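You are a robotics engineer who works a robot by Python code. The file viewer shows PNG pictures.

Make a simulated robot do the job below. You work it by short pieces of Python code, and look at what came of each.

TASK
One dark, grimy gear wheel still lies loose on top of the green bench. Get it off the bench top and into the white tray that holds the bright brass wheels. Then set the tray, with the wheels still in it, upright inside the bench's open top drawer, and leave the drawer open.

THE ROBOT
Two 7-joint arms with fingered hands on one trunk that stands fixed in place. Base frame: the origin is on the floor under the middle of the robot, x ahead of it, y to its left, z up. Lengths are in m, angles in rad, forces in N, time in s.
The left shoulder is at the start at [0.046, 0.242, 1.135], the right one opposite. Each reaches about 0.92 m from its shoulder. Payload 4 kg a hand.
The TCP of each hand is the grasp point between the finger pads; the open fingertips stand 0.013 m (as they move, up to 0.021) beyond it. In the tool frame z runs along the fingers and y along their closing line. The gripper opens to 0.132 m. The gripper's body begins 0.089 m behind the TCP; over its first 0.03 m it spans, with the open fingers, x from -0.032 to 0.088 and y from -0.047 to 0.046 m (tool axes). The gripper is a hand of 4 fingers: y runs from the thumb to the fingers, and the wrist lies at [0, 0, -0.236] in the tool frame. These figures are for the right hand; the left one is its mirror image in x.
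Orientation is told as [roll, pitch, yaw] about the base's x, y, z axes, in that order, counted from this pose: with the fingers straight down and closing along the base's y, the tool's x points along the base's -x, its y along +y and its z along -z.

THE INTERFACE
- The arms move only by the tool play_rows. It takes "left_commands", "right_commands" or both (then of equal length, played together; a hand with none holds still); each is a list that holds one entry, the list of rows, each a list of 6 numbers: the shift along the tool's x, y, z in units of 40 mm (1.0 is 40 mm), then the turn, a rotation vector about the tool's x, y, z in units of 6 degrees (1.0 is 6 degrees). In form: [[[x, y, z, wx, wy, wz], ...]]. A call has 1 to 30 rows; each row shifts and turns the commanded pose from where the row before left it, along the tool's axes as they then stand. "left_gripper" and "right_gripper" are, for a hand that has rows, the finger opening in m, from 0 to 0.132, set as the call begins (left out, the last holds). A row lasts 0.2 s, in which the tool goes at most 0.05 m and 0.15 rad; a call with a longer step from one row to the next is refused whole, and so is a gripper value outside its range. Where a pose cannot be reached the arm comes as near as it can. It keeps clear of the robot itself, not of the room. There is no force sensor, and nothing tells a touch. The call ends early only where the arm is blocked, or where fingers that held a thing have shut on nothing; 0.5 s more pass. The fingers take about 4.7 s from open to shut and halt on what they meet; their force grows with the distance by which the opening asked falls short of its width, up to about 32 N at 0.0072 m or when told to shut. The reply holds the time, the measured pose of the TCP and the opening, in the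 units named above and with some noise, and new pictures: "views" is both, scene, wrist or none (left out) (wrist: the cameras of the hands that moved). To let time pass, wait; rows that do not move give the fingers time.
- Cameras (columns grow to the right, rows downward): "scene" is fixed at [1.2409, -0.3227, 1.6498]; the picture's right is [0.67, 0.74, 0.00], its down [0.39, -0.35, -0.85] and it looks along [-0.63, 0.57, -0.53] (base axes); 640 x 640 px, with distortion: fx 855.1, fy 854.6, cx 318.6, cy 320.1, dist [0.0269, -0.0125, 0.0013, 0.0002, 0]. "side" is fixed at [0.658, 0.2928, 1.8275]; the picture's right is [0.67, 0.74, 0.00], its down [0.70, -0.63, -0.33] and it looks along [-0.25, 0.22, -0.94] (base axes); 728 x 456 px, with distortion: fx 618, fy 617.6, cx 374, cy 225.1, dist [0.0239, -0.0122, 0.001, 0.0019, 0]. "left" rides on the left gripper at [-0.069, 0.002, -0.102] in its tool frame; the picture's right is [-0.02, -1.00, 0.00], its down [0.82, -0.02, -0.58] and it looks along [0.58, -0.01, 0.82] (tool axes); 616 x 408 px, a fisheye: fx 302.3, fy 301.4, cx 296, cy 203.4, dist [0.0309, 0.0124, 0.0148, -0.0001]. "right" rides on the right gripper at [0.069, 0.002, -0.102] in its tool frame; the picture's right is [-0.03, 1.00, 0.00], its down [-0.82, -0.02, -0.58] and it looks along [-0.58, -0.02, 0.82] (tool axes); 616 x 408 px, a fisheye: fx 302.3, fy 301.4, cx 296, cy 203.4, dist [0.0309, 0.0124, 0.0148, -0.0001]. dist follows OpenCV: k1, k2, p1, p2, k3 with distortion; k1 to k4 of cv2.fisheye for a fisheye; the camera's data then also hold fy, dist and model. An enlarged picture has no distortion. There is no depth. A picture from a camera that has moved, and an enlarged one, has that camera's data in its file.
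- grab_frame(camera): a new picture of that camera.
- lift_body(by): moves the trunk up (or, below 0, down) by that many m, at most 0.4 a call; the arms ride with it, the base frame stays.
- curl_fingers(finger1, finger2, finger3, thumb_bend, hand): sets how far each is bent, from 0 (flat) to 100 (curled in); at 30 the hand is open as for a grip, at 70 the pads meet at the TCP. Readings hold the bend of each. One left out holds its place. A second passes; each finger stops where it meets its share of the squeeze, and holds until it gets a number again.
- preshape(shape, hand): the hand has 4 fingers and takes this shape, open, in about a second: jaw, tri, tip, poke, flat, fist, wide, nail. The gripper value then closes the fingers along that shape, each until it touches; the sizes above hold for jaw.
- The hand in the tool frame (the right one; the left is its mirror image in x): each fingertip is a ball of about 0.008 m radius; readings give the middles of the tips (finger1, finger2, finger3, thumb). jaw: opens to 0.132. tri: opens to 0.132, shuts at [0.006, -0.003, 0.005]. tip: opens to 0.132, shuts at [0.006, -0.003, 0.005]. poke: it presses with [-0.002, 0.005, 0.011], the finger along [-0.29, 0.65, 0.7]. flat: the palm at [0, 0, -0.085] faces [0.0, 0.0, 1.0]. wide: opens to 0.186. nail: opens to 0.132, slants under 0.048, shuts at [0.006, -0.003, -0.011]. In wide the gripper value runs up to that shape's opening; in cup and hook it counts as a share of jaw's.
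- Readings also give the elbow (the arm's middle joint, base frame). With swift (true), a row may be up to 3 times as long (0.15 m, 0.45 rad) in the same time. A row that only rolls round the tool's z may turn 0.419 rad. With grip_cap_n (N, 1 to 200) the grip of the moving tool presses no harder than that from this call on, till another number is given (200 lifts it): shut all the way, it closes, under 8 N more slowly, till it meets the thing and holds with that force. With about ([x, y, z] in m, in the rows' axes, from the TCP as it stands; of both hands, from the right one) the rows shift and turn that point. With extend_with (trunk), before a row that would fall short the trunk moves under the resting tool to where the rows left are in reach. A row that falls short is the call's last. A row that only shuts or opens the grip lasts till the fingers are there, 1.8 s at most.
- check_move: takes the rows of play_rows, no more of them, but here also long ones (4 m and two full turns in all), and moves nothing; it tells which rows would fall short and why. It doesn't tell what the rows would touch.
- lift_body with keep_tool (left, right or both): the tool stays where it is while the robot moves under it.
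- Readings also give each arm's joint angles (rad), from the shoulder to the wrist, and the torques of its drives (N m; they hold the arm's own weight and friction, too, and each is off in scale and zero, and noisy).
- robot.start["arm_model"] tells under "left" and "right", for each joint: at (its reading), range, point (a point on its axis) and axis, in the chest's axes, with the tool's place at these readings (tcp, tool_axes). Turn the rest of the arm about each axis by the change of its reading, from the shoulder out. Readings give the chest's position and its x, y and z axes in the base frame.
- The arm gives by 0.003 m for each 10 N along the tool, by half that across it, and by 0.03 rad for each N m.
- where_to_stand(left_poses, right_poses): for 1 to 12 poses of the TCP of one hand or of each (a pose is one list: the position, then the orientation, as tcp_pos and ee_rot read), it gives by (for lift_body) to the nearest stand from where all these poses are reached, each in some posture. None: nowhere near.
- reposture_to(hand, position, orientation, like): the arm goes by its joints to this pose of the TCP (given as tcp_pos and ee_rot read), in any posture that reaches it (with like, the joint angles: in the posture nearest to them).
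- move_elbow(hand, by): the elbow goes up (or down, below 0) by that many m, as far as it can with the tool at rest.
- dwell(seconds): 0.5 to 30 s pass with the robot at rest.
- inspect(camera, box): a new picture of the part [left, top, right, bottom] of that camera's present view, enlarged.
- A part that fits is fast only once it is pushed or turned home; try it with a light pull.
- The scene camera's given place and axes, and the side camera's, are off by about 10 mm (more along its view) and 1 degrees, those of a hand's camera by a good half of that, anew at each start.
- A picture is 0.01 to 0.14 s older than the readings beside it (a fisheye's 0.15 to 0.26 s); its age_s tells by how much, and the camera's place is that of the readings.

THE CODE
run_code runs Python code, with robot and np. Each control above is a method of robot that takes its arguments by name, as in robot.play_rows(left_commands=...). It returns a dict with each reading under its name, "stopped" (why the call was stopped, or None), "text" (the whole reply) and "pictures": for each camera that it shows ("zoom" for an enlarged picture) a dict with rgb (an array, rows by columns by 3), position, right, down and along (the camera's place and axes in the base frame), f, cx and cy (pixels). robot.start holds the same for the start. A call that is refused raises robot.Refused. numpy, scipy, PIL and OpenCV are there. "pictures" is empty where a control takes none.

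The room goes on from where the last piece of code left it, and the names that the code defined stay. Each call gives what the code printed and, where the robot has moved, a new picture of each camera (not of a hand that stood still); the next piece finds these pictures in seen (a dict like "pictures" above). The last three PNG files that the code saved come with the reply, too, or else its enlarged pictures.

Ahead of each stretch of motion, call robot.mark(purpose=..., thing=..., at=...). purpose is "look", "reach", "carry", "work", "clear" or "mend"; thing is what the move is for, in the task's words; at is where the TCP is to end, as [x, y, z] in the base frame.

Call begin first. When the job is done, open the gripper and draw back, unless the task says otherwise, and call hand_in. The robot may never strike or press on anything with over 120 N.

Request:
begin()

```text
The code runs in /workdir/runs/start0.
time_s: 0.0
left_tcp_pos: [0.3914, 0.4971, 1.1686]
left_ee_rot: [0.0, 0.0, 0.0]
left_finger_gap: 0.1317
left_shape: jaw
left_bend: [30.0, 30.0, 30.0, 30.0]
left_fingertips: [[-0.0181, 0.0733, 0.0057], [0.0175, 0.0744, 0.0038], [0.018, -0.0738, 0.0048], [-0.018, -0.0738, 0.0049]]
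left_joint angles: [2.925, 1.244, -2.314, 1.649, -1.187, 2.011, -1.222]
left_joint torques: [9.72, -14.02, 7.3, -1.33, 0.04, -0.09, -0.01]
left_elbow: [0.1086, 0.5693, 1.2564]
right_tcp_pos: [0.4675, 0.0648, 1.177]
right_ee_rot: [-0.001, 0.0, 0.0]
right_finger_gap: 0.1314
right_shape: jaw
right_bend: [30.0, 30.0, 30.0, 30.0]
right_fingertips: [[0.0179, 0.0745, 0.0053], [-0.0179, 0.0738, 0.0048], [-0.0182, -0.0737, 0.0045], [0.0174, -0.0743, 0.0044]]
right_joint angles: [2.028, 0.0, -1.213, 1.232, 1.817, -2.011, -0.218]
right_joint torques: [19.04, 4.01, 6.14, -3.31, -0.05, 0.14, 0.08]
right_elbow: [0.3743, -0.2135, 1.2691]
trunk travel left (down, up): [-0.363, 0.392]
chest position: [0.0263, 0.0005, 1.1367]
chest axes: [[0.9949, 0.0004, -0.1009], [-0.0004, 1.0, -0.0001], [0.1009, 0.0001, 0.9949]]
at 0 s; pictures: scene, right, left, side
```

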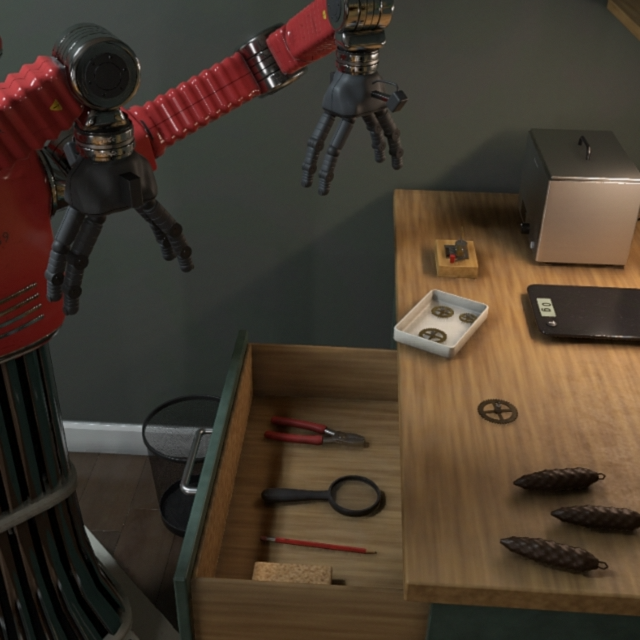

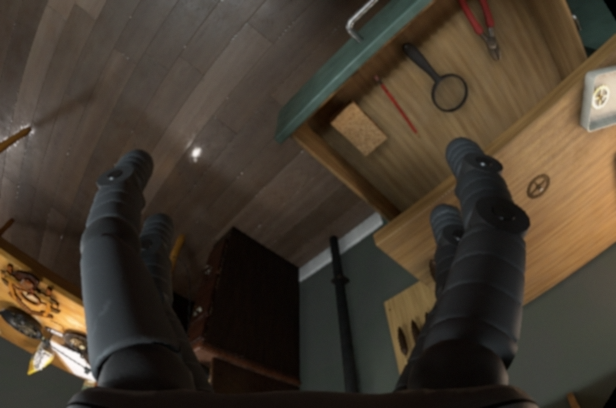

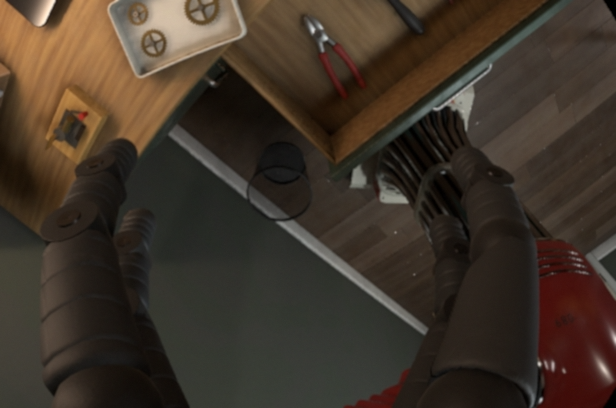

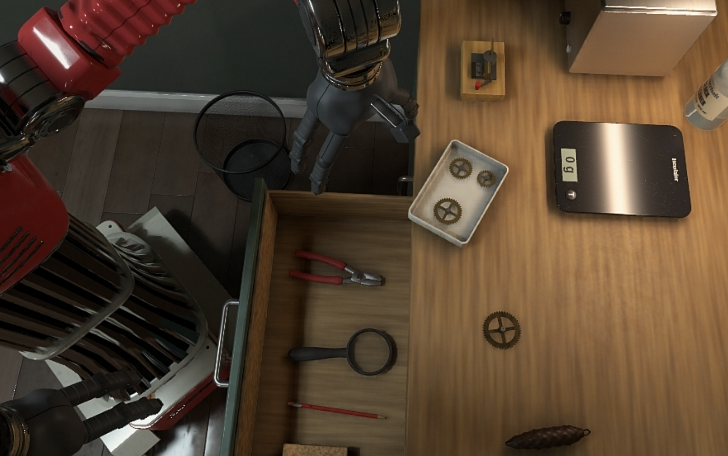

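```python
import json
S=robot.start
print(S.keys())
for k,v in S['pictures'].items():
    print(k,{a:(b if a!='rgb' else b.shape) for a,b in v.items()})
print(S['arm_model'])
r=robot.inspect(camera='side',box=[390,120,550,280])
print({a:(b if a!='rgb' else b.shape) for a,b in r['pictures']['zoom'].items()})
z1=r['pictures']['zoom']
r=robot.inspect(camera='side',box=[452,280,552,380])
z2=r['pictures']['zoom']
r=robot.inspect(camera='scene',box=[380,270,540,430])
z3=r['pictures']['zoom']
```

```text
dict_keys(['stopped', 'text', 'time_s', 'left_tcp_pos', 'left_ee_rot', 'left_finger_gap', 'left_shape', 'left_bend', 'left_fingertips', 'left_joint angles', 'left_joint torques', 'left_elbow', 'right_tcp_pos', 'right_ee_rot', 'right_finger_gap', 'right_shape', 'right_bend', 'right_fingertips', 'right_joint angles', 'right_joint torques', 'right_elbow', 'trunk travel left (down, up)', 'chest position', 'chest axes', 'pictures', 'arm_model'])
scene {'position': array([ 1.2409, -0.3227,  1.6498]), 'right': array([0.6698, 0.7426, 0.    ]), 'down': array([ 0.3912, -0.3528, -0.85  ]), 'along': array([-0.6312,  0.5693, -0.5268]), 'f': 855.1, 'cx': 318.6, 'cy': 320.1, 'fy': 854.6, 'dist': array([ 0.0269, -0.0125,  0.0013,  0.0002,  0.    ]), 'model': 'radial', 'age_s': 0.045, 'rgb': (640, 640, 3)}
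right {'position': array([0.399 , 0.0674, 1.2795]), 'right': array([2.390e-02, 9.997e-01, 6.000e-04]), 'down': array([ 0.8169, -0.0199,  0.5764]), 'along': array([ 0.5764, -0.0133, -0.8171]), 'f': 302.3, 'cx': 296.0, 'cy': 203.4, 'fy': 301.4, 'dist': array([ 0.0309,  0.0124,  0.0148, -0.0001]), 'model': 'fisheye', 'age_s': 0.214, 'rgb': (408, 616, 3)}
left {'position': array([0.4609, 0.5002, 1.2731]), 'right': array([ 2.550e-02, -9.997e-01, -7.000e-04]), 'down': array([-0.8158, -0.0212,  0.5779]), 'along': array([-0.5778, -0.0142, -0.816 ]), 'f': 302.3, 'cx': 296.0, 'cy': 203.4, 'fy': 301.4, 'dist': array([ 0.0309,  0.0124,  0.0148, -0.0001]), 'model': 'fisheye', 'age_s': 0.245, 'rgb': (408, 616, 3)}
side {'position': array([0.658 , 0.2928, 1.8275]), 'right': array([0.6683, 0.7439, 0.    ]), 'down': array([ 0.7013, -0.63  , -0.3334]), 'along': array([-0.2481,  0.2228, -0.9428]), 'f': 618.0, 'cx': 374.0, 'cy': 225.1, 'fy': 617.6, 'dist': array([ 0.0239, -0.0122,  0.001 ,  0.0019,  0.    ]), 'model': 'radial', 'age_s': 0.016, 'rgb': (456, 728, 3)}
{'left': {'at': [2.92447, 1.24372, -2.31413, 1.64951, -1.18682, 2.01062, -1.22208], 'range': [[-1.15192, 2.96706], [-0.40143, 2.56563], [-2.56563, 2.56563], [0.03491, 2.51327], [-2.86234, 2.86234], [-2.00713, 2.00713], [-3.00197, 3.00197]], 'point': [[0.0189, 0.1703, 0.0014], [0.0189, 0.2423, 0.0014], [0.0262, 0.3428, 0.0347], [0.0683, 0.5698, 0.129], [0.1562, 0.566, 0.1931], [0.3344, 0.4971, 0.3062], [0.3399, 0.4971, 0.2515]], 'axis': [[0.0, -1.0, -0.0001], [-0.9767, 0.0, 0.2146], [-0.069, -0.9469, -0.3139], [0.5816, 0.2175, -0.7839], [-0.8026, 0.3103, -0.5094], [0.3407, 0.9395, 0.0355], [-0.1014, -0.0008, 0.9948]], 'slides': [False, False, False, False, False, False, False], 'tcp': [0.3583, 0.4973, 0.0711], 'tool_axes': [[-0.9949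, 0.0009, -0.1014], [0.0008, 1.0, 0.0009], [0.1014, 0.0008, -0.9948]]}, 'right': {'at': [2.0279, 0.00017, -1.21283, 1.23255, 1.81671, -2.01062, -0.21869], 'range': [[-1.15192, 2.96706], [-0.40143, 2.56563], [-2.56563, 2.56563], [0.03491, 2.51327], [-2.86234, 2.86234], [-2.00713, 2.00713], [-3.00197, 3.00197]], 'point': [[0.0189, -0.1705, 0.0014], [0.0189, -0.2425, 0.0014], [0.1141, -0.2425, 0.0483], [0.3313, -0.2136, 0.1674], [0.3748, -0.131, 0.2234], [0.4085, 0.0651, 0.3218], [0.4141, 0.0651, 0.2671]], 'axis': [[0.0, -1.0, -0.0001], [0.4421, 0.0001, -0.897], [0.897, -0.0002, 0.4421], [-0.4142, -0.3504, 0.8401], [0.1517, 0.8835, 0.4433], [0.9713, -0.2163, 0.0988], [0.1011, -0.0002, -0.9949]], 'slides': [False, False, False, False, False, False, False], 'tcp': [0.4324, 0.0651, 0.0866], 'tool_axes': [[-0.9949, -0.0006, -0.1011], [-0.0006, 1.0, -0.0002], [0.1011, -0.0002, -0.9949]]}}
{'position': array([0.658 , 0.2928, 1.8275]), 'right': array([0.6683, 0.7439, 0.    ]), 'down': array([ 0.7013, -0.63  , -0.3334]), 'along': array([-0.2481,  0.2228, -0.9428]), 'f': 1750.8, 'cx': 92.9, 'cy': 297.6, 'age_s': 0.016, 'rgb': (453, 728, 3)}
at 0 s; pictures: 002_zoom.png, 003_zoom.png, 004_zoom.png
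```

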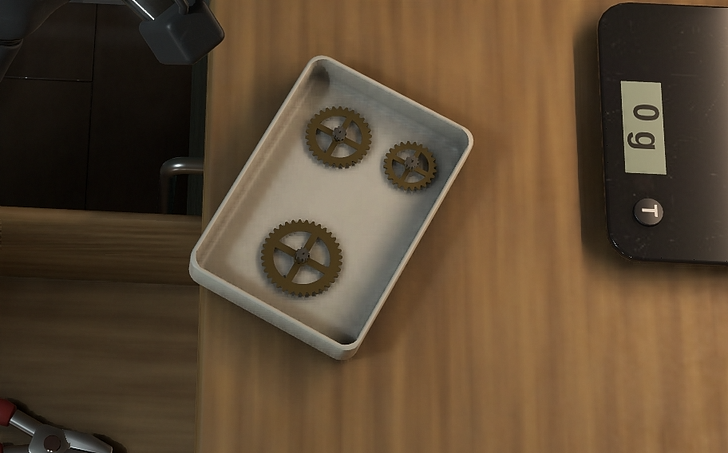

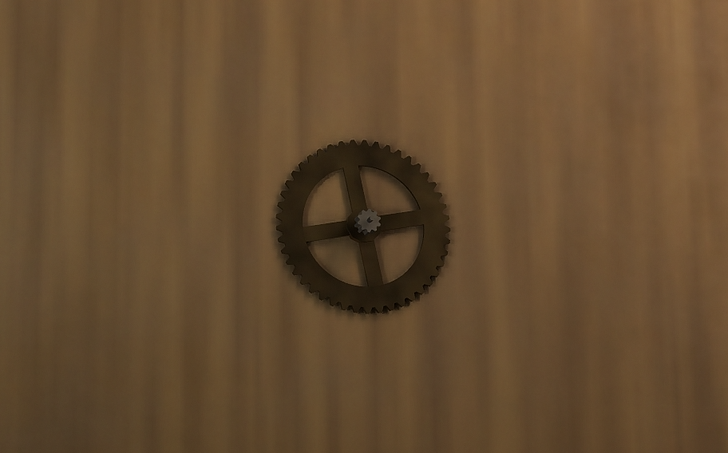

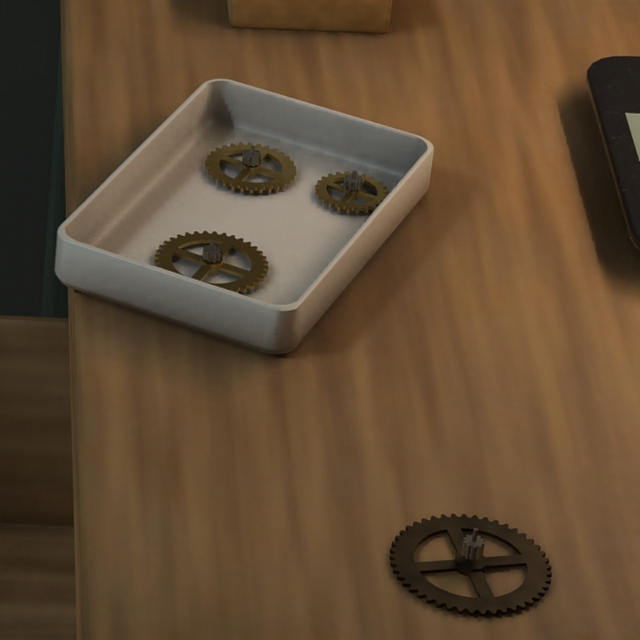

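```python
import cv2
from PIL import Image
def ray(p,uv):
    u,v=uv
    f=p['f']; fy=p.get('fy',f)
    K=np.array([[f,0,p['cx']],[0,fy,p['cy']],[0,0,1.]])
    pts=np.array([[[u,v]]],float)
    if 'dist' in p and p.get('model')=='fisheye':
        xy=cv2.fisheye.undistortPoints(pts,K,np.array(p['dist'],float).reshape(4,1))[0,0]
    elif 'dist' in p:
        xy=cv2.undistortPoints(pts,K,np.array(p['dist'],float))[0,0]
    else:
        xy=np.array([(u-p['cx'])/f,(v-p['cy'])/fy])
    d=xy[0]*np.array(p['right'])+xy[1]*np.array(p['down'])+np.array(p['along'])
    return np.array(p['position'],float),d/np.linalg.norm(d)
def proj(p,X):
    X=np.atleast_2d(np.array(X,float))-np.array(p['position'])
    c=np.stack([X@np.array(p['right']),X@np.array(p['down']),X@np.array(p['along'])],1)
    f=p['f']; fy=p.get('fy',f)
    K=np.array([[f,0,p['cx']],[0,fy,p['cy']],[0,0,1.]])
    if 'dist' in p and p.get('model')=='fisheye':
        return cv2.fisheye.projectPoints(c.reshape(-1,1,3),np.zeros(3),np.zeros(3),K,np.array(p['dist'],float).reshape(4,1))[0].reshape(-1,2)
    d=np.array(p['dist'],float) if 'dist' in p else np.zeros(5)
    return cv2.projectPoints(c,np.zeros(3),np.zeros(3),K,d)[0].reshape(-1,2)
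def tri(*obs):
    A=np.zeros((3,3));b=np.zeros(3);rs=[]
    for p,uv in obs:
        o,d=ray(p,uv);M=np.eye(3)-np.outer(d,d);A+=M;b+=M@o;rs.append((o,M))
    X=np.linalg.solve(A,b)
    return X,[float(np.linalg.norm(M@(X-o))) for o,M in rs]
def onz(p,uv,z):
    o,d=ray(p,uv);return o+d*(z-o[2])/d[2]
np.set_printoptions(precision=4,suppress=True)
P0=S['pictures']
print('pinion top',tri((z2,(368,220)),(z3,(472,536))))
print('wheel mid',tri((z2,(363,227)),(z3,(470,565))))
for n,a,b in [('A',(320,58),(215,80)),('B',(471,135),(432,145)),('C',(348,349),(290,309)),('D',(191,260),(58,234))]:
    print(n,tri((z1,a),(z3,b)))
for n,a,b in [('w1',(339,133),(251,154)),('w2',(412,162),(352,178)),('w3',(302,255),(212,249))]:
    print(n,tri((z1,a),(z3,b)))
z4=robot.inspect(camera='scene',box=[467,381,527,441])['pictures']['zoom']
z5=robot.inspect(camera='scene',box=[160,310,480,630])['pictures']['zoom']
z6=robot.inspect(camera='side',box=[200,170,480,456])['pictures']['zoom']
```

```text
pinion top (array([0.666 , 0.5529, 0.8753]), [0.0007628960262654968, 0.000762896026265333])
wheel mid (array([0.6666, 0.5535, 0.8618]), [0.0006734564745081712, 0.0006734564745080794])
A (array([0.3905, 0.7182, 0.8898]), [0.0021843418061369044, 0.0021843418061368025])
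B (array([0.4854, 0.7522, 0.8841]), [0.0029808328609045465, 0.002980832860904402])
C (array([0.5315, 0.6032, 0.8876]), [0.002684724573065452, 0.0026847245730654565])
D (array([0.4332, 0.5725, 0.8902]), [0.0018164761044161893, 0.0018164761044159488])
w1 (array([0.4303, 0.6977, 0.8771]), [0.002508057478439374, 0.0025080574784391643])
w2 (array([0.472 , 0.7169, 0.8758]), [0.0020413463801529164, 0.002041346380152794])
w3 (array([0.4711, 0.6265, 0.8776]), [0.0020446123355620355, 0.0020446123355618833])
at 0 s; pictures: 005_zoom.png, 006_zoom.png, 007_zoom.png
```

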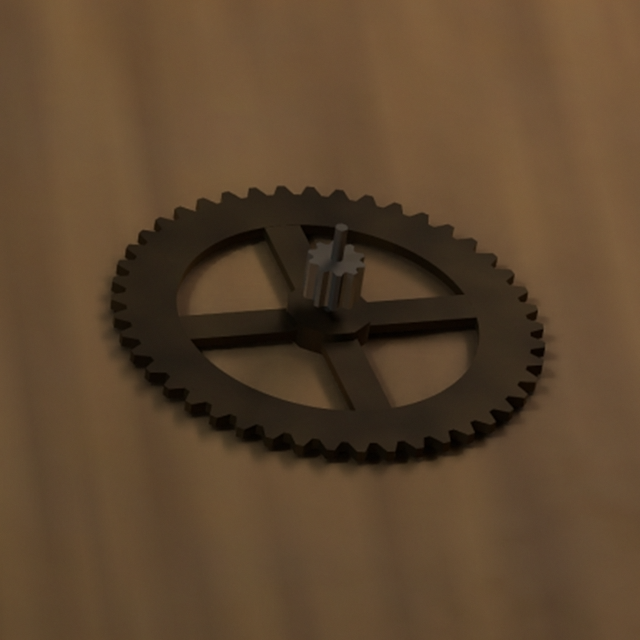

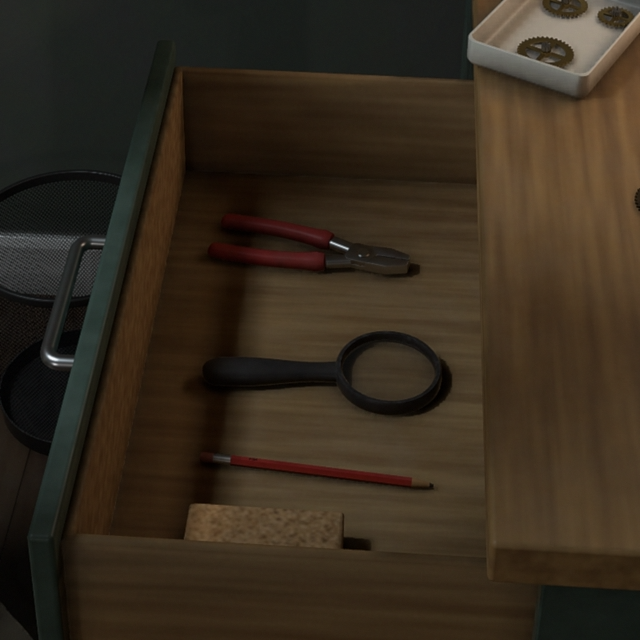

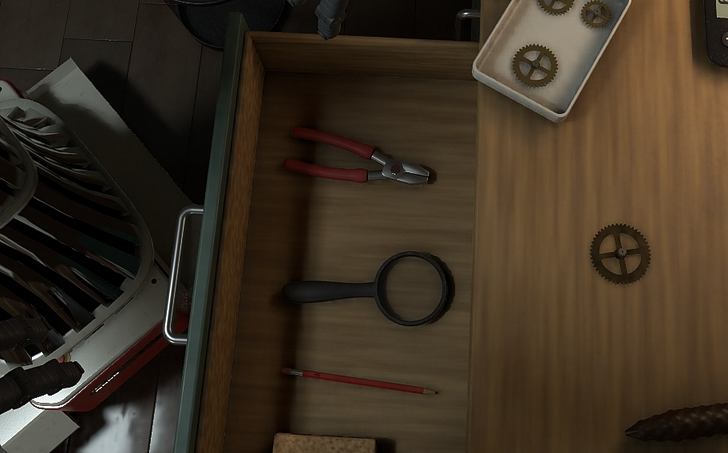

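```python
pts={'floor far-front corner':((265,71),(186,168)),
'top far-front inner':((248,36),(182,70)),
'plier h1 end':((294,132),(223,220)),
'plier h2 end':((284,164),(209,250)),
'plier tip':((429,176),(409,263)),
'plier pivot':((396,168),(362,255)),
'mag handle end':((284,291),(204,371)),
'mag centre':((411,288),(390,371)),
'pencil end':((282,371),(201,457)),
'pencil tip':((438,393),(433,486)),
'cork c1':((274,434),(189,504)),
'cork c2':((375,439),(343,512)),
'front top far':((236,13),(165,42)),
}
X={}
for n,(a,b) in pts.items():
    X[n],e=tri((z6,a),(z5,b)); print(n,X[n],round(e[0],4))
# bench edge
for uv in [(419,5),(414,150),(410,250),(405,450)]:
    print('edge side',onz(P0['side'],uv,0.86))
for uv in [(394,190),(398,350),(405,585),(640,594),(520,193)]:
    print('edge scene',onz(P0['scene'],uv,0.86))
```

```text
floor far-front corner [0.2237 0.433  0.7097] 0.0
top far-front inner [0.2218 0.433  0.8166] 0.002
plier h1 end [0.3068 0.4094 0.7107] 0.0006
plier h2 end [0.3287 0.3758 0.7088] 0.0006
plier tip [0.4531 0.4937 0.7057] 0.0003
plier pivot [0.4197 0.4708 0.7066] 0.0009
mag handle end [0.4418 0.2811 0.7077] 0.0021
mag centre [0.5357 0.3913 0.7043] 0.0005
pencil end [0.5073 0.2246 0.7034] 0.0015
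pencil tip [0.639  0.337  0.6972] 0.0017
cork c1 [0.5538 0.1784 0.725 ] 0.0022
cork c2 [0.6295 0.2551 0.7224] 0.0015
front top far [0.1966 0.4369 0.8319] 0.0
edge side [0.1308 0.8805 0.86  ]
edge side [0.3469 0.6654 0.86  ]
edge side [0.4749 0.5364 0.86  ]
edge side [0.6939 0.3213 0.86  ]
edge scene [-0.0145  1.0454  0.86  ]
edge scene [0.4527 0.5656 0.86  ]
edge scene [0.7976 0.2128 0.86  ]
edge scene [0.9865 0.4048 0.86  ]
edge scene [0.1921 1.2476 0.86  ]
at 0 s; pictures: none, as the robot has not moved
```

```python
th=np.radians(-45)
U=np.array([np.cos(th),np.sin(th),0]);V=np.array([-np.sin(th),np.cos(th),0])
def uv2w(u,v,z): return u*U+v*V+np.array([0,0,z])
def w2uv(X): return np.array([X@U,X@V,X[2]])
def rect(p,z,u0,u1,v0,v1,s=2000,grid=0.05):
    us=np.arange(u0,u1,1/s);vs=np.arange(v0,v1,1/s)
    vv,uu=np.meshgrid(vs,us)
    W=uu[...,None]*U+vv[...,None]*V+np.array([0,0,z])
    q=proj(p,W.reshape(-1,3)).reshape(len(us),len(vs),2).astype(np.float32)
    im=cv2.remap(np.ascontiguousarray(p['rgb']),q[...,0],q[...,1],cv2.INTER_CUBIC)
    im=(255*(im/255.)**0.65).astype(np.uint8)
    if grid:
        for u in np.arange(np.ceil(u0/grid)*grid,u1,grid):
            y=int(round((u-u0)*s));cv2.line(im,(0,y),(im.shape[1],y),(0,200,255),1);cv2.putText(im,'%.2f'%u,(2,y-2),0,0.4,(255,255,255))
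        for v in np.arange(np.ceil(v0/grid)*grid,v1,grid):
            x=int(round((v-v0)*s));cv2.line(im,(x,0),(x,im.shape[0]),(0,200,255),1);cv2.putText(im,'%.2f'%v,(x+2,12),0,0.4,(255,255,255))
    return im
z7=robot.inspect(camera='side',box=[250,185,430,395])['pictures']['zoom']
a=rect(z7,0.705,-0.18,0.2,0.43,0.75); b=rect(z5,0.705,-0.18,0.2,0.43,0.75)
Image.fromarray(np.hstack([a,b])).save('drawer.png')
a=rect(z1,0.888,-0.27,-0.02,0.68,0.92,s=3000); b=rect(z3,0.888,-0.27,-0.02,0.68,0.92,s=3000)
Image.fromarray(np.hstack([a,b])).save('tray.png')
```

```text
at 0 s; pictures: drawer.png, tray.png
```

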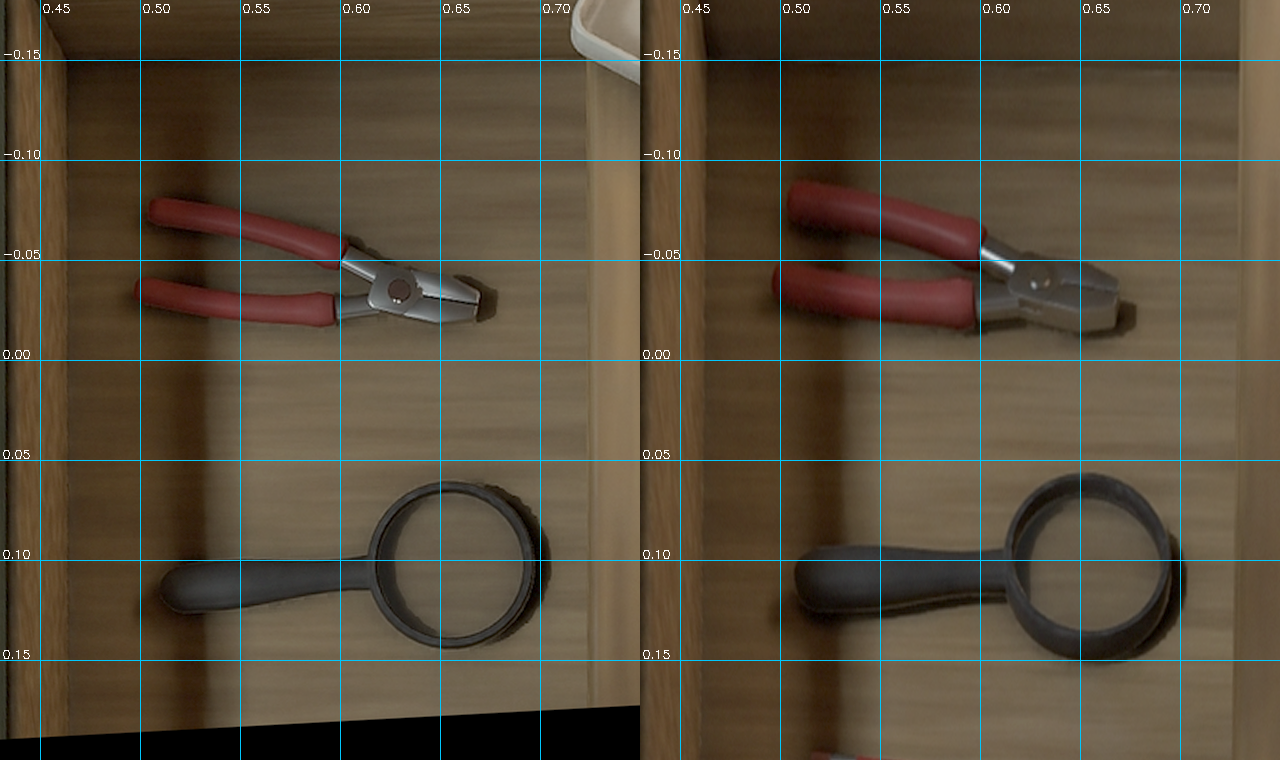

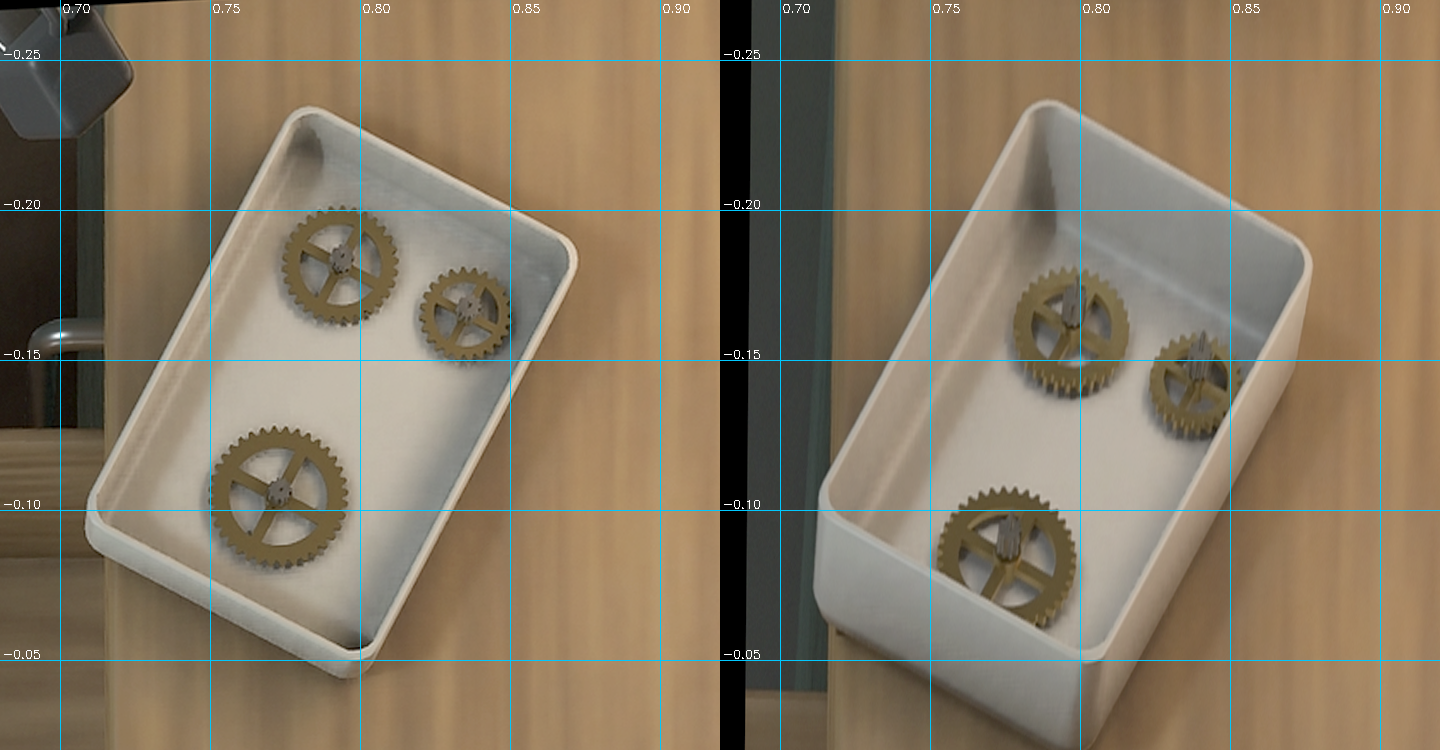

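```python
from scipy.spatial.transform import Rotation as Ro, Slerp
R0=np.diag([-1.,1,-1])
def Rof(rpy): return Ro.from_euler('xyz',rpy).as_matrix()@R0
def rowto(p0,Ra,p1,Rb):
    return list(Ra.T@(np.array(p1)-np.array(p0))/0.04)+list(Ro.from_matrix(Ra.T@Rb).as_rotvec()/np.radians(6))
d=np.radians
for yaw in [-45,0,20,45,60,90,107]:
    r=robot.where_to_stand(left_poses=[[0.666,0.553,0.875,0,0,d(yaw)],[0.666,0.553,0.95,0,0,d(yaw)]])
    print(yaw,r['text'])
    r=robot.check_move(left_commands=[[rowto(S['left_tcp_pos'],Rof([0,0,0]),[0.666,0.553,0.95],Rof([0,0,d(yaw)])),[0,0,0.075/0.04,0,0,0]]])
    print('   ',r['text'])
r=robot.where_to_stand(left_poses=[[0.46,0.66,0.88,0,0,d(107)],[0.46,0.66,0.97,0,0,d(107)]]);print(r['text'])
pd=uv2w(0.04,0.56,0.72)
r=robot.where_to_stand(left_poses=[[*pd,0,0,d(45)],[pd[0],pd[1],0.95,0,0,d(45)]]);print(r['text'])
r=robot.where_to_stand(left_poses=[[*pd,0,0,d(45)],[pd[0],pd[1],0.95,0,0,d(45)],[0.46,0.66,0.88,0,0,d(107)],[0.46,0.66,0.97,0,0,d(107)],[0.666,0.553,0.875,0,0,d(15)],[0.666,0.553,0.95,0,0,d(15)]]);print(r)
# spokes
c=onz(z2,(363,227),0.862)
for uv in [(420,217),(352,167),(305,236),(374,286)]:
    q=onz(z2,uv,0.862)-c;print(np.degrees(np.arctan2(q[1],q[0])),np.linalg.norm(q))
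```

```text
-45 by: None
    left hand would fall short: row 1, 2 (row 1: the arm is stretched; short by 0.016 m and 0.035 rad; the last pose is in reach with the trunk moved by -0.05 m; with extend_with the robot looks for a place from which the rows are in reach)
left fingertips at the last pose, as now bent (base frame): [[0.73, 0.593, 0.872], [0.705, 0.618, 0.872], [0.6, 0.514, 0.872], [0.626, 0.488, 0.872]]
0 by: None
    left hand would fall short: row 1, 2 (row 1: the arm is stretched; short by 0.016 m and 0.0 rad; the last pose is in reach with the trunk moved by -0.05 m; with extend_with the robot looks for a place from which the rows are in reach)
left fingertips at the last pose, as now bent (base frame): [[0.683, 0.627, 0.872], [0.647, 0.627, 0.872], [0.647, 0.479, 0.872], [0.683, 0.479, 0.872]]
20 by: None
    left hand would fall short: row 1, 2 (row 1: the arm is stretched; short by 0.016 m and 0.017 rad; the last pose is in reach with the trunk moved by -0.05 m; with extend_with the robot looks for a place from which the rows are in reach)
left fingertips at the last pose, as now bent (base frame): [[0.657, 0.629, 0.872], [0.623, 0.617, 0.872], [0.674, 0.478, 0.872], [0.708, 0.49, 0.872]]
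45 by: None
    left hand would fall short: row 1, 2 (row 1: the arm is stretched; short by 0.016 m and 0.035 rad; the last pose is in reach with the trunk moved by -0.05 m; with extend_with the robot looks for a place from which the rows are in reach)
left fingertips at the last pose, as now bent (base frame): [[0.626, 0.618, 0.872], [0.6, 0.593, 0.872], [0.705, 0.488, 0.872], [0.73, 0.514, 0.872]]
60 by: None
    left hand would fall short: row 1, 2 (row 1: the arm is stretched; short by 0.016 m and 0.052 rad; the last pose is in reach with the trunk moved by -0.05 m; with extend_with the robot looks for a place from which the rows are in reach)
left fingertips at the last pose, as now bent (base frame): [[0.61, 0.606, 0.872], [0.592, 0.575, 0.872], [0.72, 0.501, 0.872], [0.738, 0.532, 0.872]]
90 by: None
    left hand would fall short: row 1, 2 (row 1: the arm is stretched; short by 0.015 m and 0.07 rad; the last pose is in reach with the trunk moved by -0.05 m; with extend_with the robot looks for a place from which the rows are in reach)
left fingertips at the last pose, as now bent (base frame): [[0.591, 0.571, 0.872], [0.591, 0.535, 0.872], [0.739, 0.535, 0.872], [0.739, 0.571, 0.872]]
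107 by: None
    left hand would fall short: row 1, 2 (row 1: the arm is stretched; short by 0.016 m and 0.087 rad; the last pose is in reach with the trunk moved by -0.05 m; with extend_with the robot looks for a place from which the rows are in reach)
left fingertips at the last pose, as now bent (base frame): [[0.589, 0.549, 0.872], [0.6, 0.514, 0.872], [0.741, 0.558, 0.872], [0.731, 0.592, 0.872]]
by: 0.0
by: 0.0
{'stopped': None, 'text': 'by: None', 'by': None, 'pictures': {}}
57.90536582407734 0.020179103162505083
144.59992394326548 0.020953567596106556
-123.20102054451263 0.0203941093944186
-35.224526855398445 0.02032213504393354
at 0 s; pictures: scene, side
```

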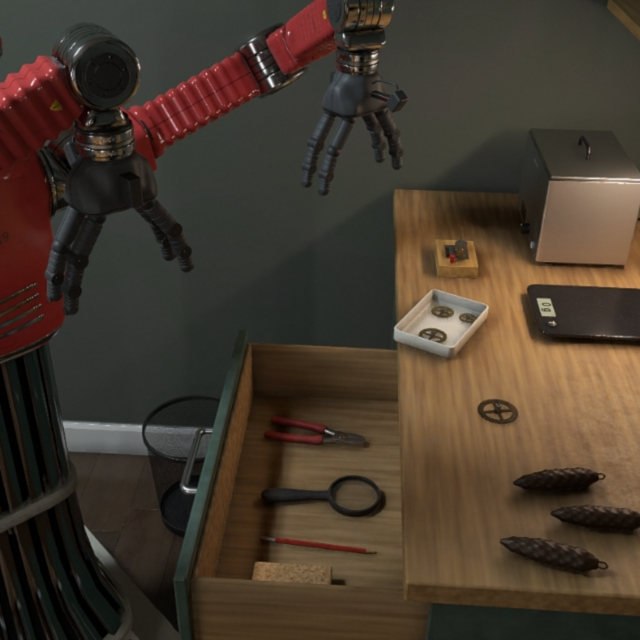

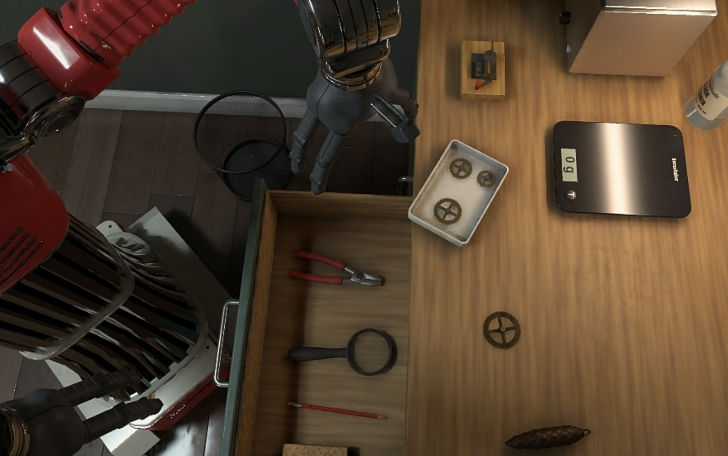

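```python
for pit in [-10,-15,-20]:
    Rg=Rof([0,d(pit),d(11)])
    r=robot.check_move(left_commands=[[rowto(S['left_tcp_pos'],Rof([0,0,0]),[0.666,0.553,0.93],Rg),rowto([0.666,0.553,0.93],Rg,[0.676,0.563,0.87],Rg)]])
    print(pit,r['text'])
za=robot.inspect(camera='scene',box=[285,90,425,230])['pictures']['zoom']
zb=robot.inspect(camera='scene',box=[30,170,210,350])['pictures']['zoom']
zc=robot.inspect(camera='left',box=[0,0,400,265])['pictures']['zoom']
def tips(r,h):
    return np.array(r[h+'_tcp_pos'])+np.array(r[h+'_fingertips'])@Rof(r[h+'_ee_rot']).T
def draw(p,pts,rad=0.008,col=(0,255,0),im=None,gamma=0.6):
    if im is None: im=np.ascontiguousarray((255*(p['rgb']/255.)**gamma).astype(np.uint8))
    for Xp in np.atleast_2d(pts):
        dd=Xp-np.array(p['position']);dd/=np.linalg.norm(dd)
        if dd@np.array(p['along'])<0.2: continue
        a=np.cross(dd,[0.3,0.5,0.8]);a/=np.linalg.norm(a);b=np.cross(dd,a)
        t=np.linspace(0,2*np.pi,40)
        q=proj(p,Xp+rad*(np.outer(np.cos(t),a)+np.outer(np.sin(t),b)))
        cv2.polylines(im,[np.round(q*16).astype(np.int32)],True,col,1,cv2.LINE_AA,4)
    return im
Image.fromarray(np.hstack([draw(za,tips(S,'left')),draw(zb,tips(S,'right'))])).save('a.png')
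Image.fromarray(np.hstack([draw(P0['left'],tips(S,'left')),draw(P0['right'],tips(S,'right'))])).save('b.png')
Image.fromarray(cv2.resize(draw(P0['side'],np.vstack([tips(S,'left'),tips(S,'right')])),None,fx=2,fy=2,interpolation=cv2.INTER_CUBIC)).save('c.png')
```

```text
-10 every row is in reach
left fingertips at the last pose, as now bent (base frame): [[0.68, 0.639, 0.87], [0.645, 0.633, 0.864], [0.673, 0.487, 0.863], [0.708, 0.494, 0.87]]
-15 every row is in reach
left fingertips at the last pose, as now bent (base frame): [[0.68, 0.639, 0.871], [0.646, 0.633, 0.862], [0.674, 0.488, 0.862], [0.708, 0.494, 0.871]]
-20 every row is in reach
left fingertips at the last pose, as now bent (base frame): [[0.68, 0.639, 0.873], [0.646, 0.633, 0.861], [0.675, 0.488, 0.861], [0.708, 0.494, 0.873]]
at 0 s; pictures: scene, side, a.png, b.png, c.png
```

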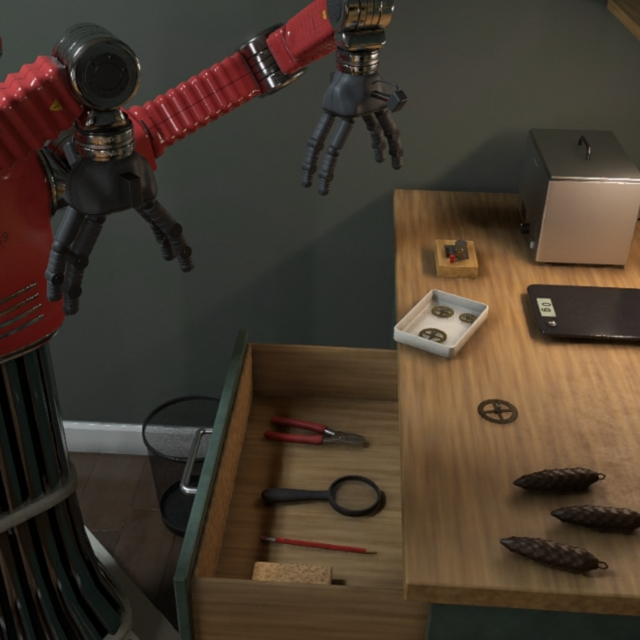

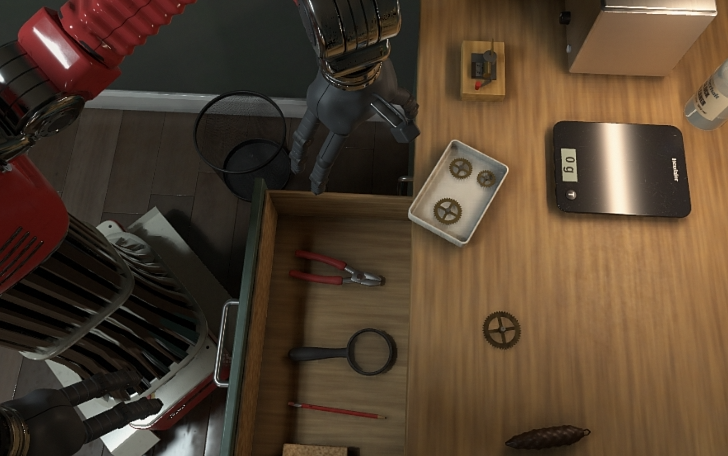

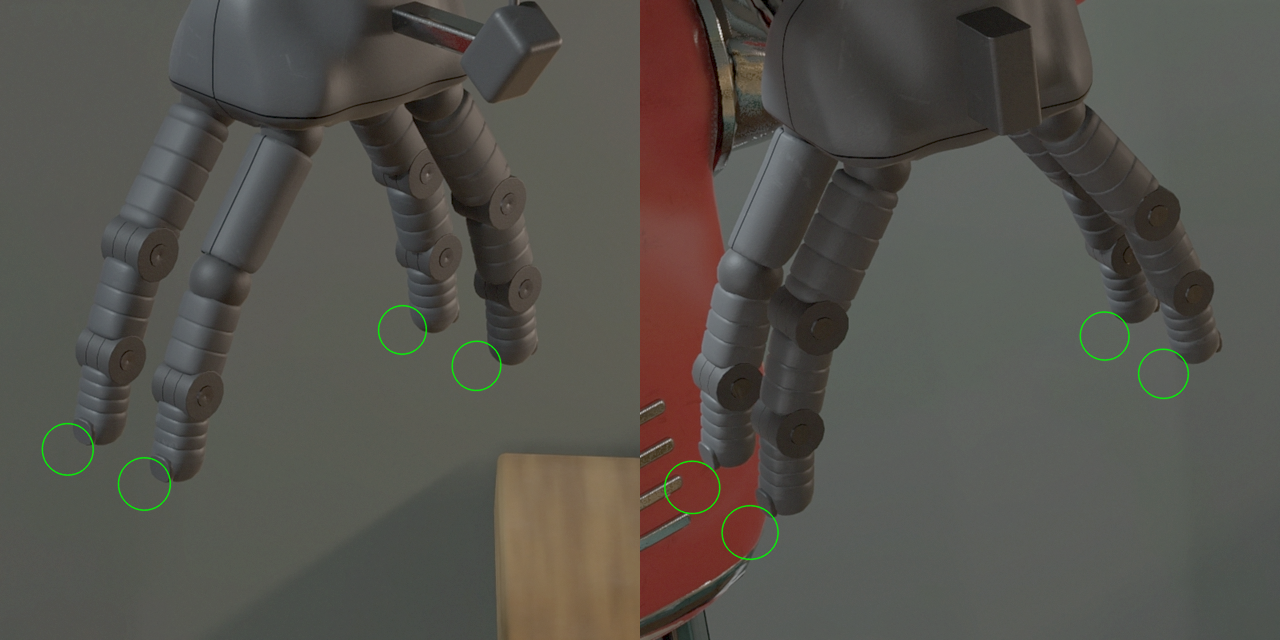

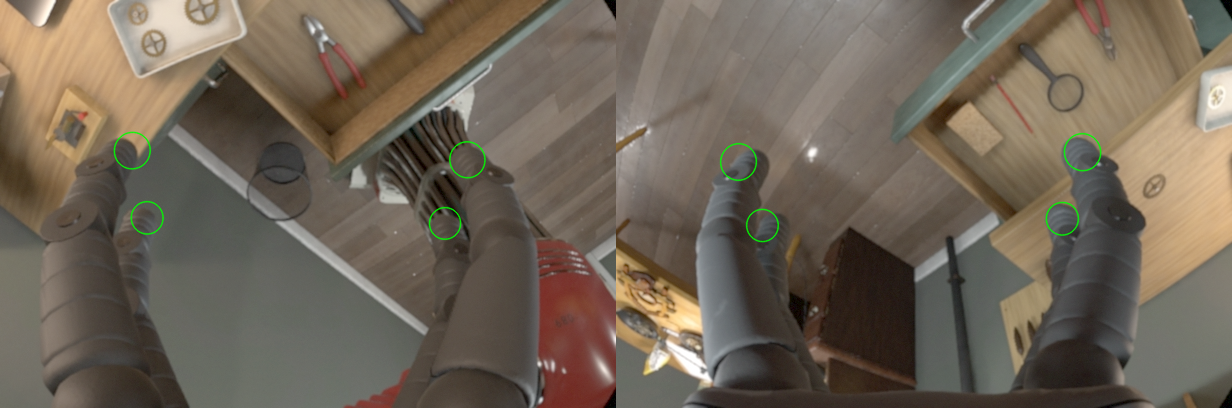

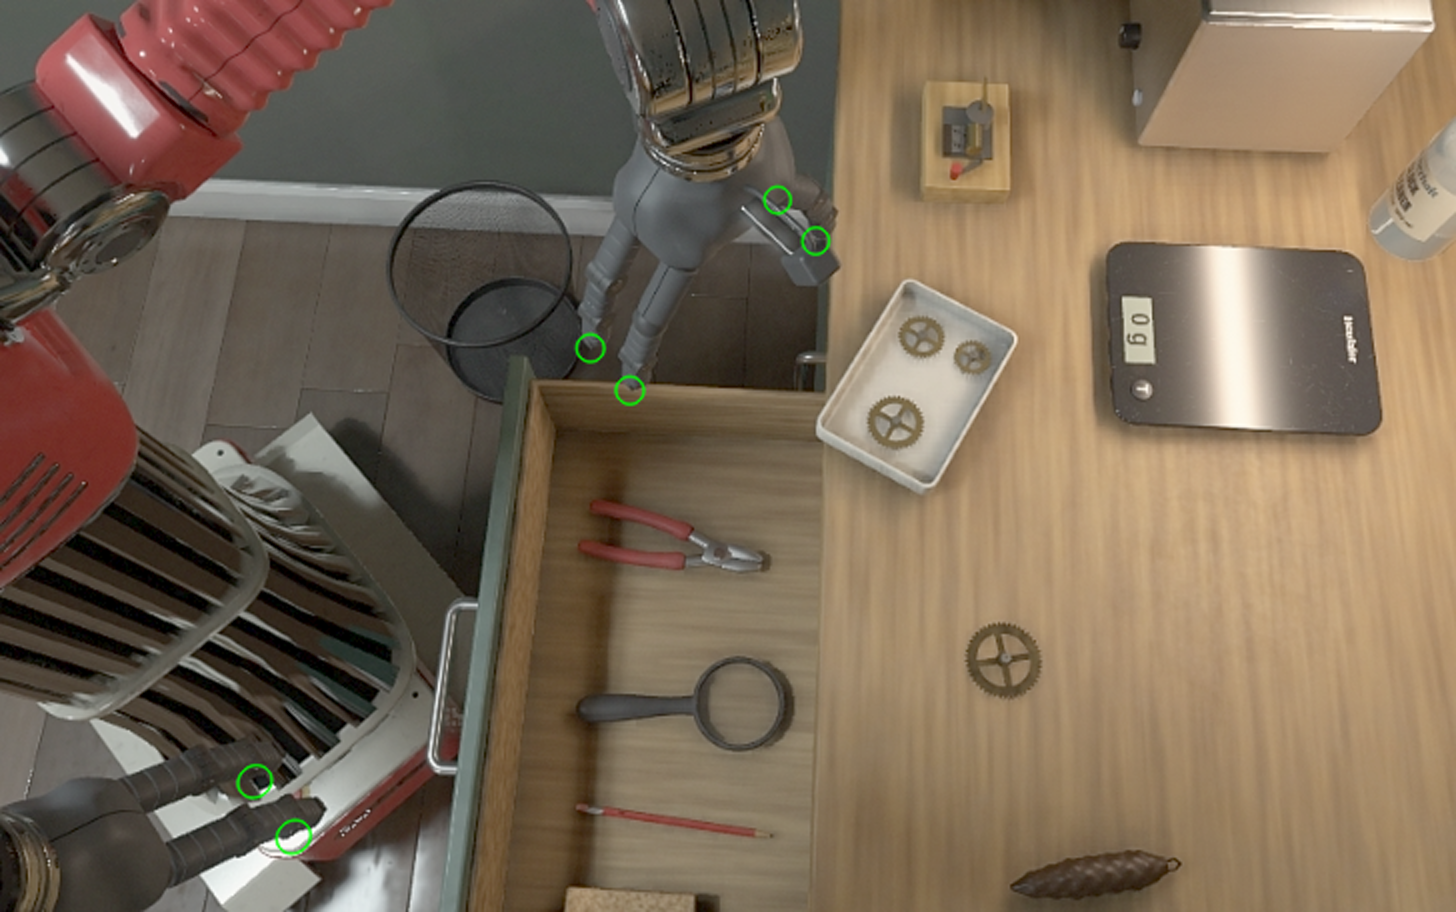

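```python
zd=robot.inspect(camera='side',box=[270,135,350,210])['pictures']['zoom']
ze=robot.inspect(camera='side',box=[100,355,180,430])['pictures']['zoom']
zf=robot.inspect(camera='left',box=[80,120,200,250])['pictures']['zoom']
zg=robot.inspect(camera='left',box=[400,125,520,255])['pictures']['zoom']
zh=robot.inspect(camera='right',box=[360,0,616,220])['pictures']['zoom']
Image.fromarray(np.hstack([draw(zd,tips(S,'left')),draw(ze,tips(S,'right'))])).save('a.png')
Image.fromarray(np.hstack([draw(zf,tips(S,'left')),draw(zg,tips(S,'left'))])).save('b.png')
Image.fromarray(np.hstack([draw(zc,tips(S,'left')),draw(zh,tips(S,'right'))])).save('c.png')
for z in (zc,zf,zh): print({a:(b if a!='rgb' else b.shape) for a,b in z.items()})
```

```text
{'position': array([0.4609, 0.5002, 1.2731]), 'right': array([ 0.0255, -0.9997, -0.0007]), 'down': array([-0.8158, -0.0212,  0.5779]), 'along': array([-0.5778, -0.0142, -0.816 ]), 'f': 303.3, 'cx': 489.9, 'cy': 433.1, 'age_s': 0.245, 'rgb': (616, 616, 3)}
{'position': array([0.4609, 0.5002, 1.2731]), 'right': array([ 0.0255, -0.9997, -0.0007]), 'down': array([-0.8158, -0.0212,  0.5779]), 'along': array([-0.5778, -0.0142, -0.816 ]), 'f': 1145.2, 'cx': 991.3, 'cy': 394.5, 'age_s': 0.245, 'rgb': (616, 616, 3)}
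{'position': array([0.399 , 0.0674, 1.2795]), 'right': array([0.0239, 0.9997, 0.0006]), 'down': array([ 0.8169, -0.0199,  0.5764]), 'along': array([ 0.5764, -0.0133, -0.8171]), 'f': 276.8, 'cx': 22.3, 'cy': 593.3, 'age_s': 0.214, 'rgb': (616, 616, 3)}
at 0 s; pictures: a.png, b.png, c.png
```

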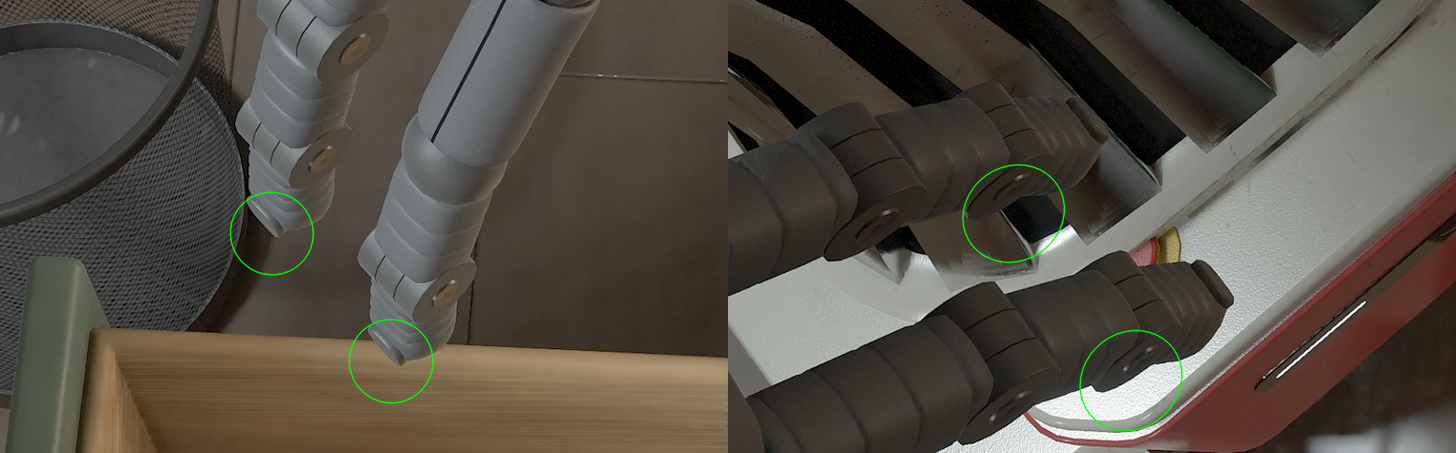

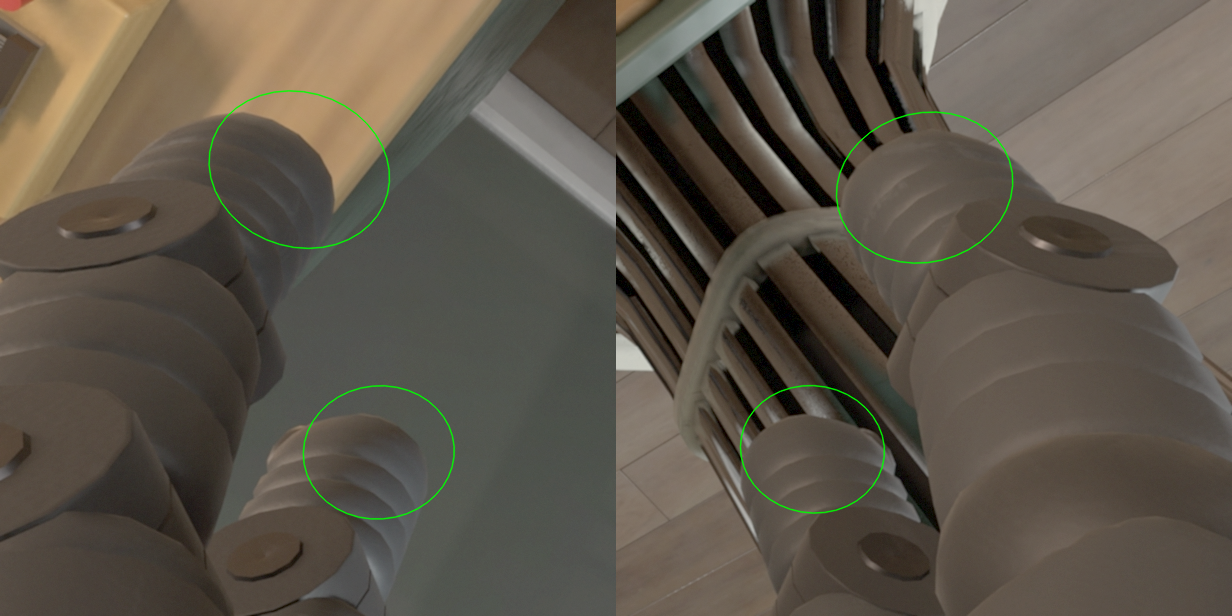

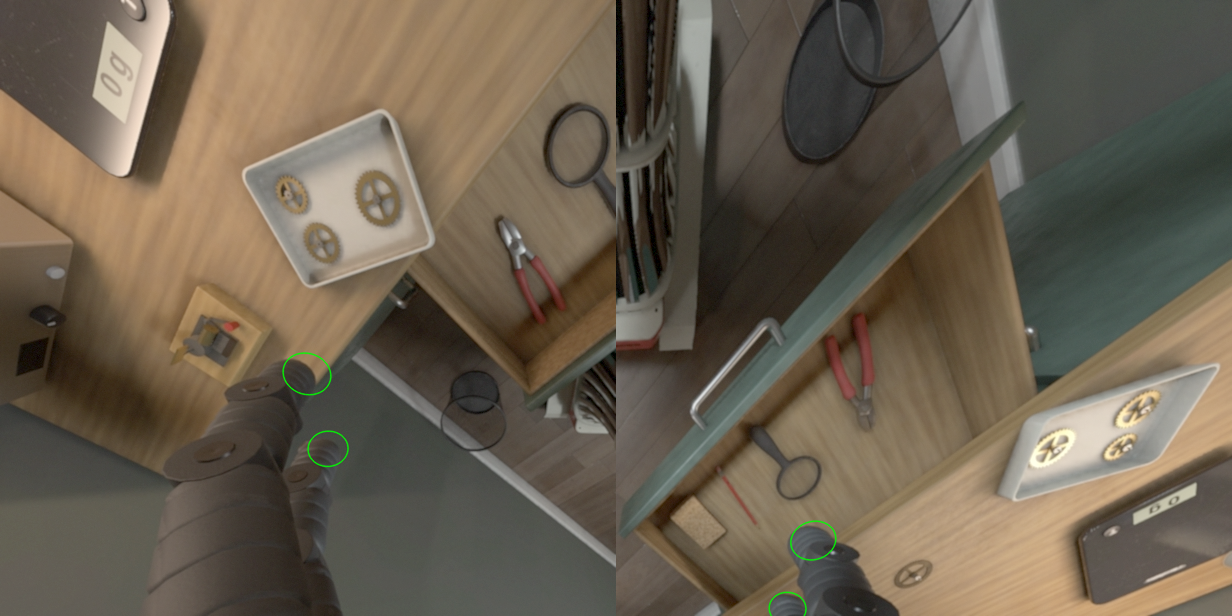

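```python
def zoom_at(cam,Xp,half=30,base=None):
    p=base or robot.grab_frame(camera=cam)['pictures'][cam]
    q=proj(p,Xp)[0];H,W=p['rgb'].shape[:2]
    box=[int(max(0,min(W-20,q[0]-half))),int(max(0,min(H-20,q[1]-half))),int(max(20,min(W,q[0]+half))),int(max(20,min(H,q[1]+half)))]
    return robot.inspect(camera=cam,box=box)['pictures']['zoom']
def crop(p,Xp,size=0.05,n=300):
    # virtual picture: n x n px around Xp
    q=proj(p,Xp)[0]; dep=(np.array(Xp)-p['position'])@p['along']
    s=n/(p['f']*size/dep)
    M=np.array([[s,0,n/2-s*q[0]],[0,s,n/2-s*q[1]]])
    o=dict(p);o['rgb']=cv2.warpAffine(np.ascontiguousarray(p['rgb']),M,(n,n),flags=cv2.INTER_CUBIC)
    o['f']=p['f']*s;o['cx']=s*p['cx']+M[0,2];o['cy']=s*p['cy']+M[1,2]
    return o
def gam(p,g=0.6): return np.ascontiguousarray((255*(p['rgb']/255.)**g).astype(np.uint8))
F={'wheel':[0.666,0.5529,0.8753],'w1':[0.4303,0.6977,0.8771],'w2':[0.472,0.7169,0.8758],'w3':[0.4711,0.6265,0.8776],'piv':[0.4197,0.4708,0.7066]}
C={}
rows=[]
for cam in ['scene','side','left','right']:
    row=[]
    for n,Xp in F.items():
        try:
            z=zoom_at(cam,Xp,35,P0[cam]); C[cam,n]=crop(z,Xp,0.07)
            im=gam(C[cam,n])
        except Exception as e:
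            print(cam,n,e); im=np.zeros((300,300,3),np.uint8)
        cv2.putText(im,cam+' '+n,(3,14),0,0.5,(0,255,0));row.append(im)
    rows.append(np.hstack(row))
Image.fromarray(np.vstack(rows)).save('a.png')
```

```text
at 0 s; pictures: a.png
```

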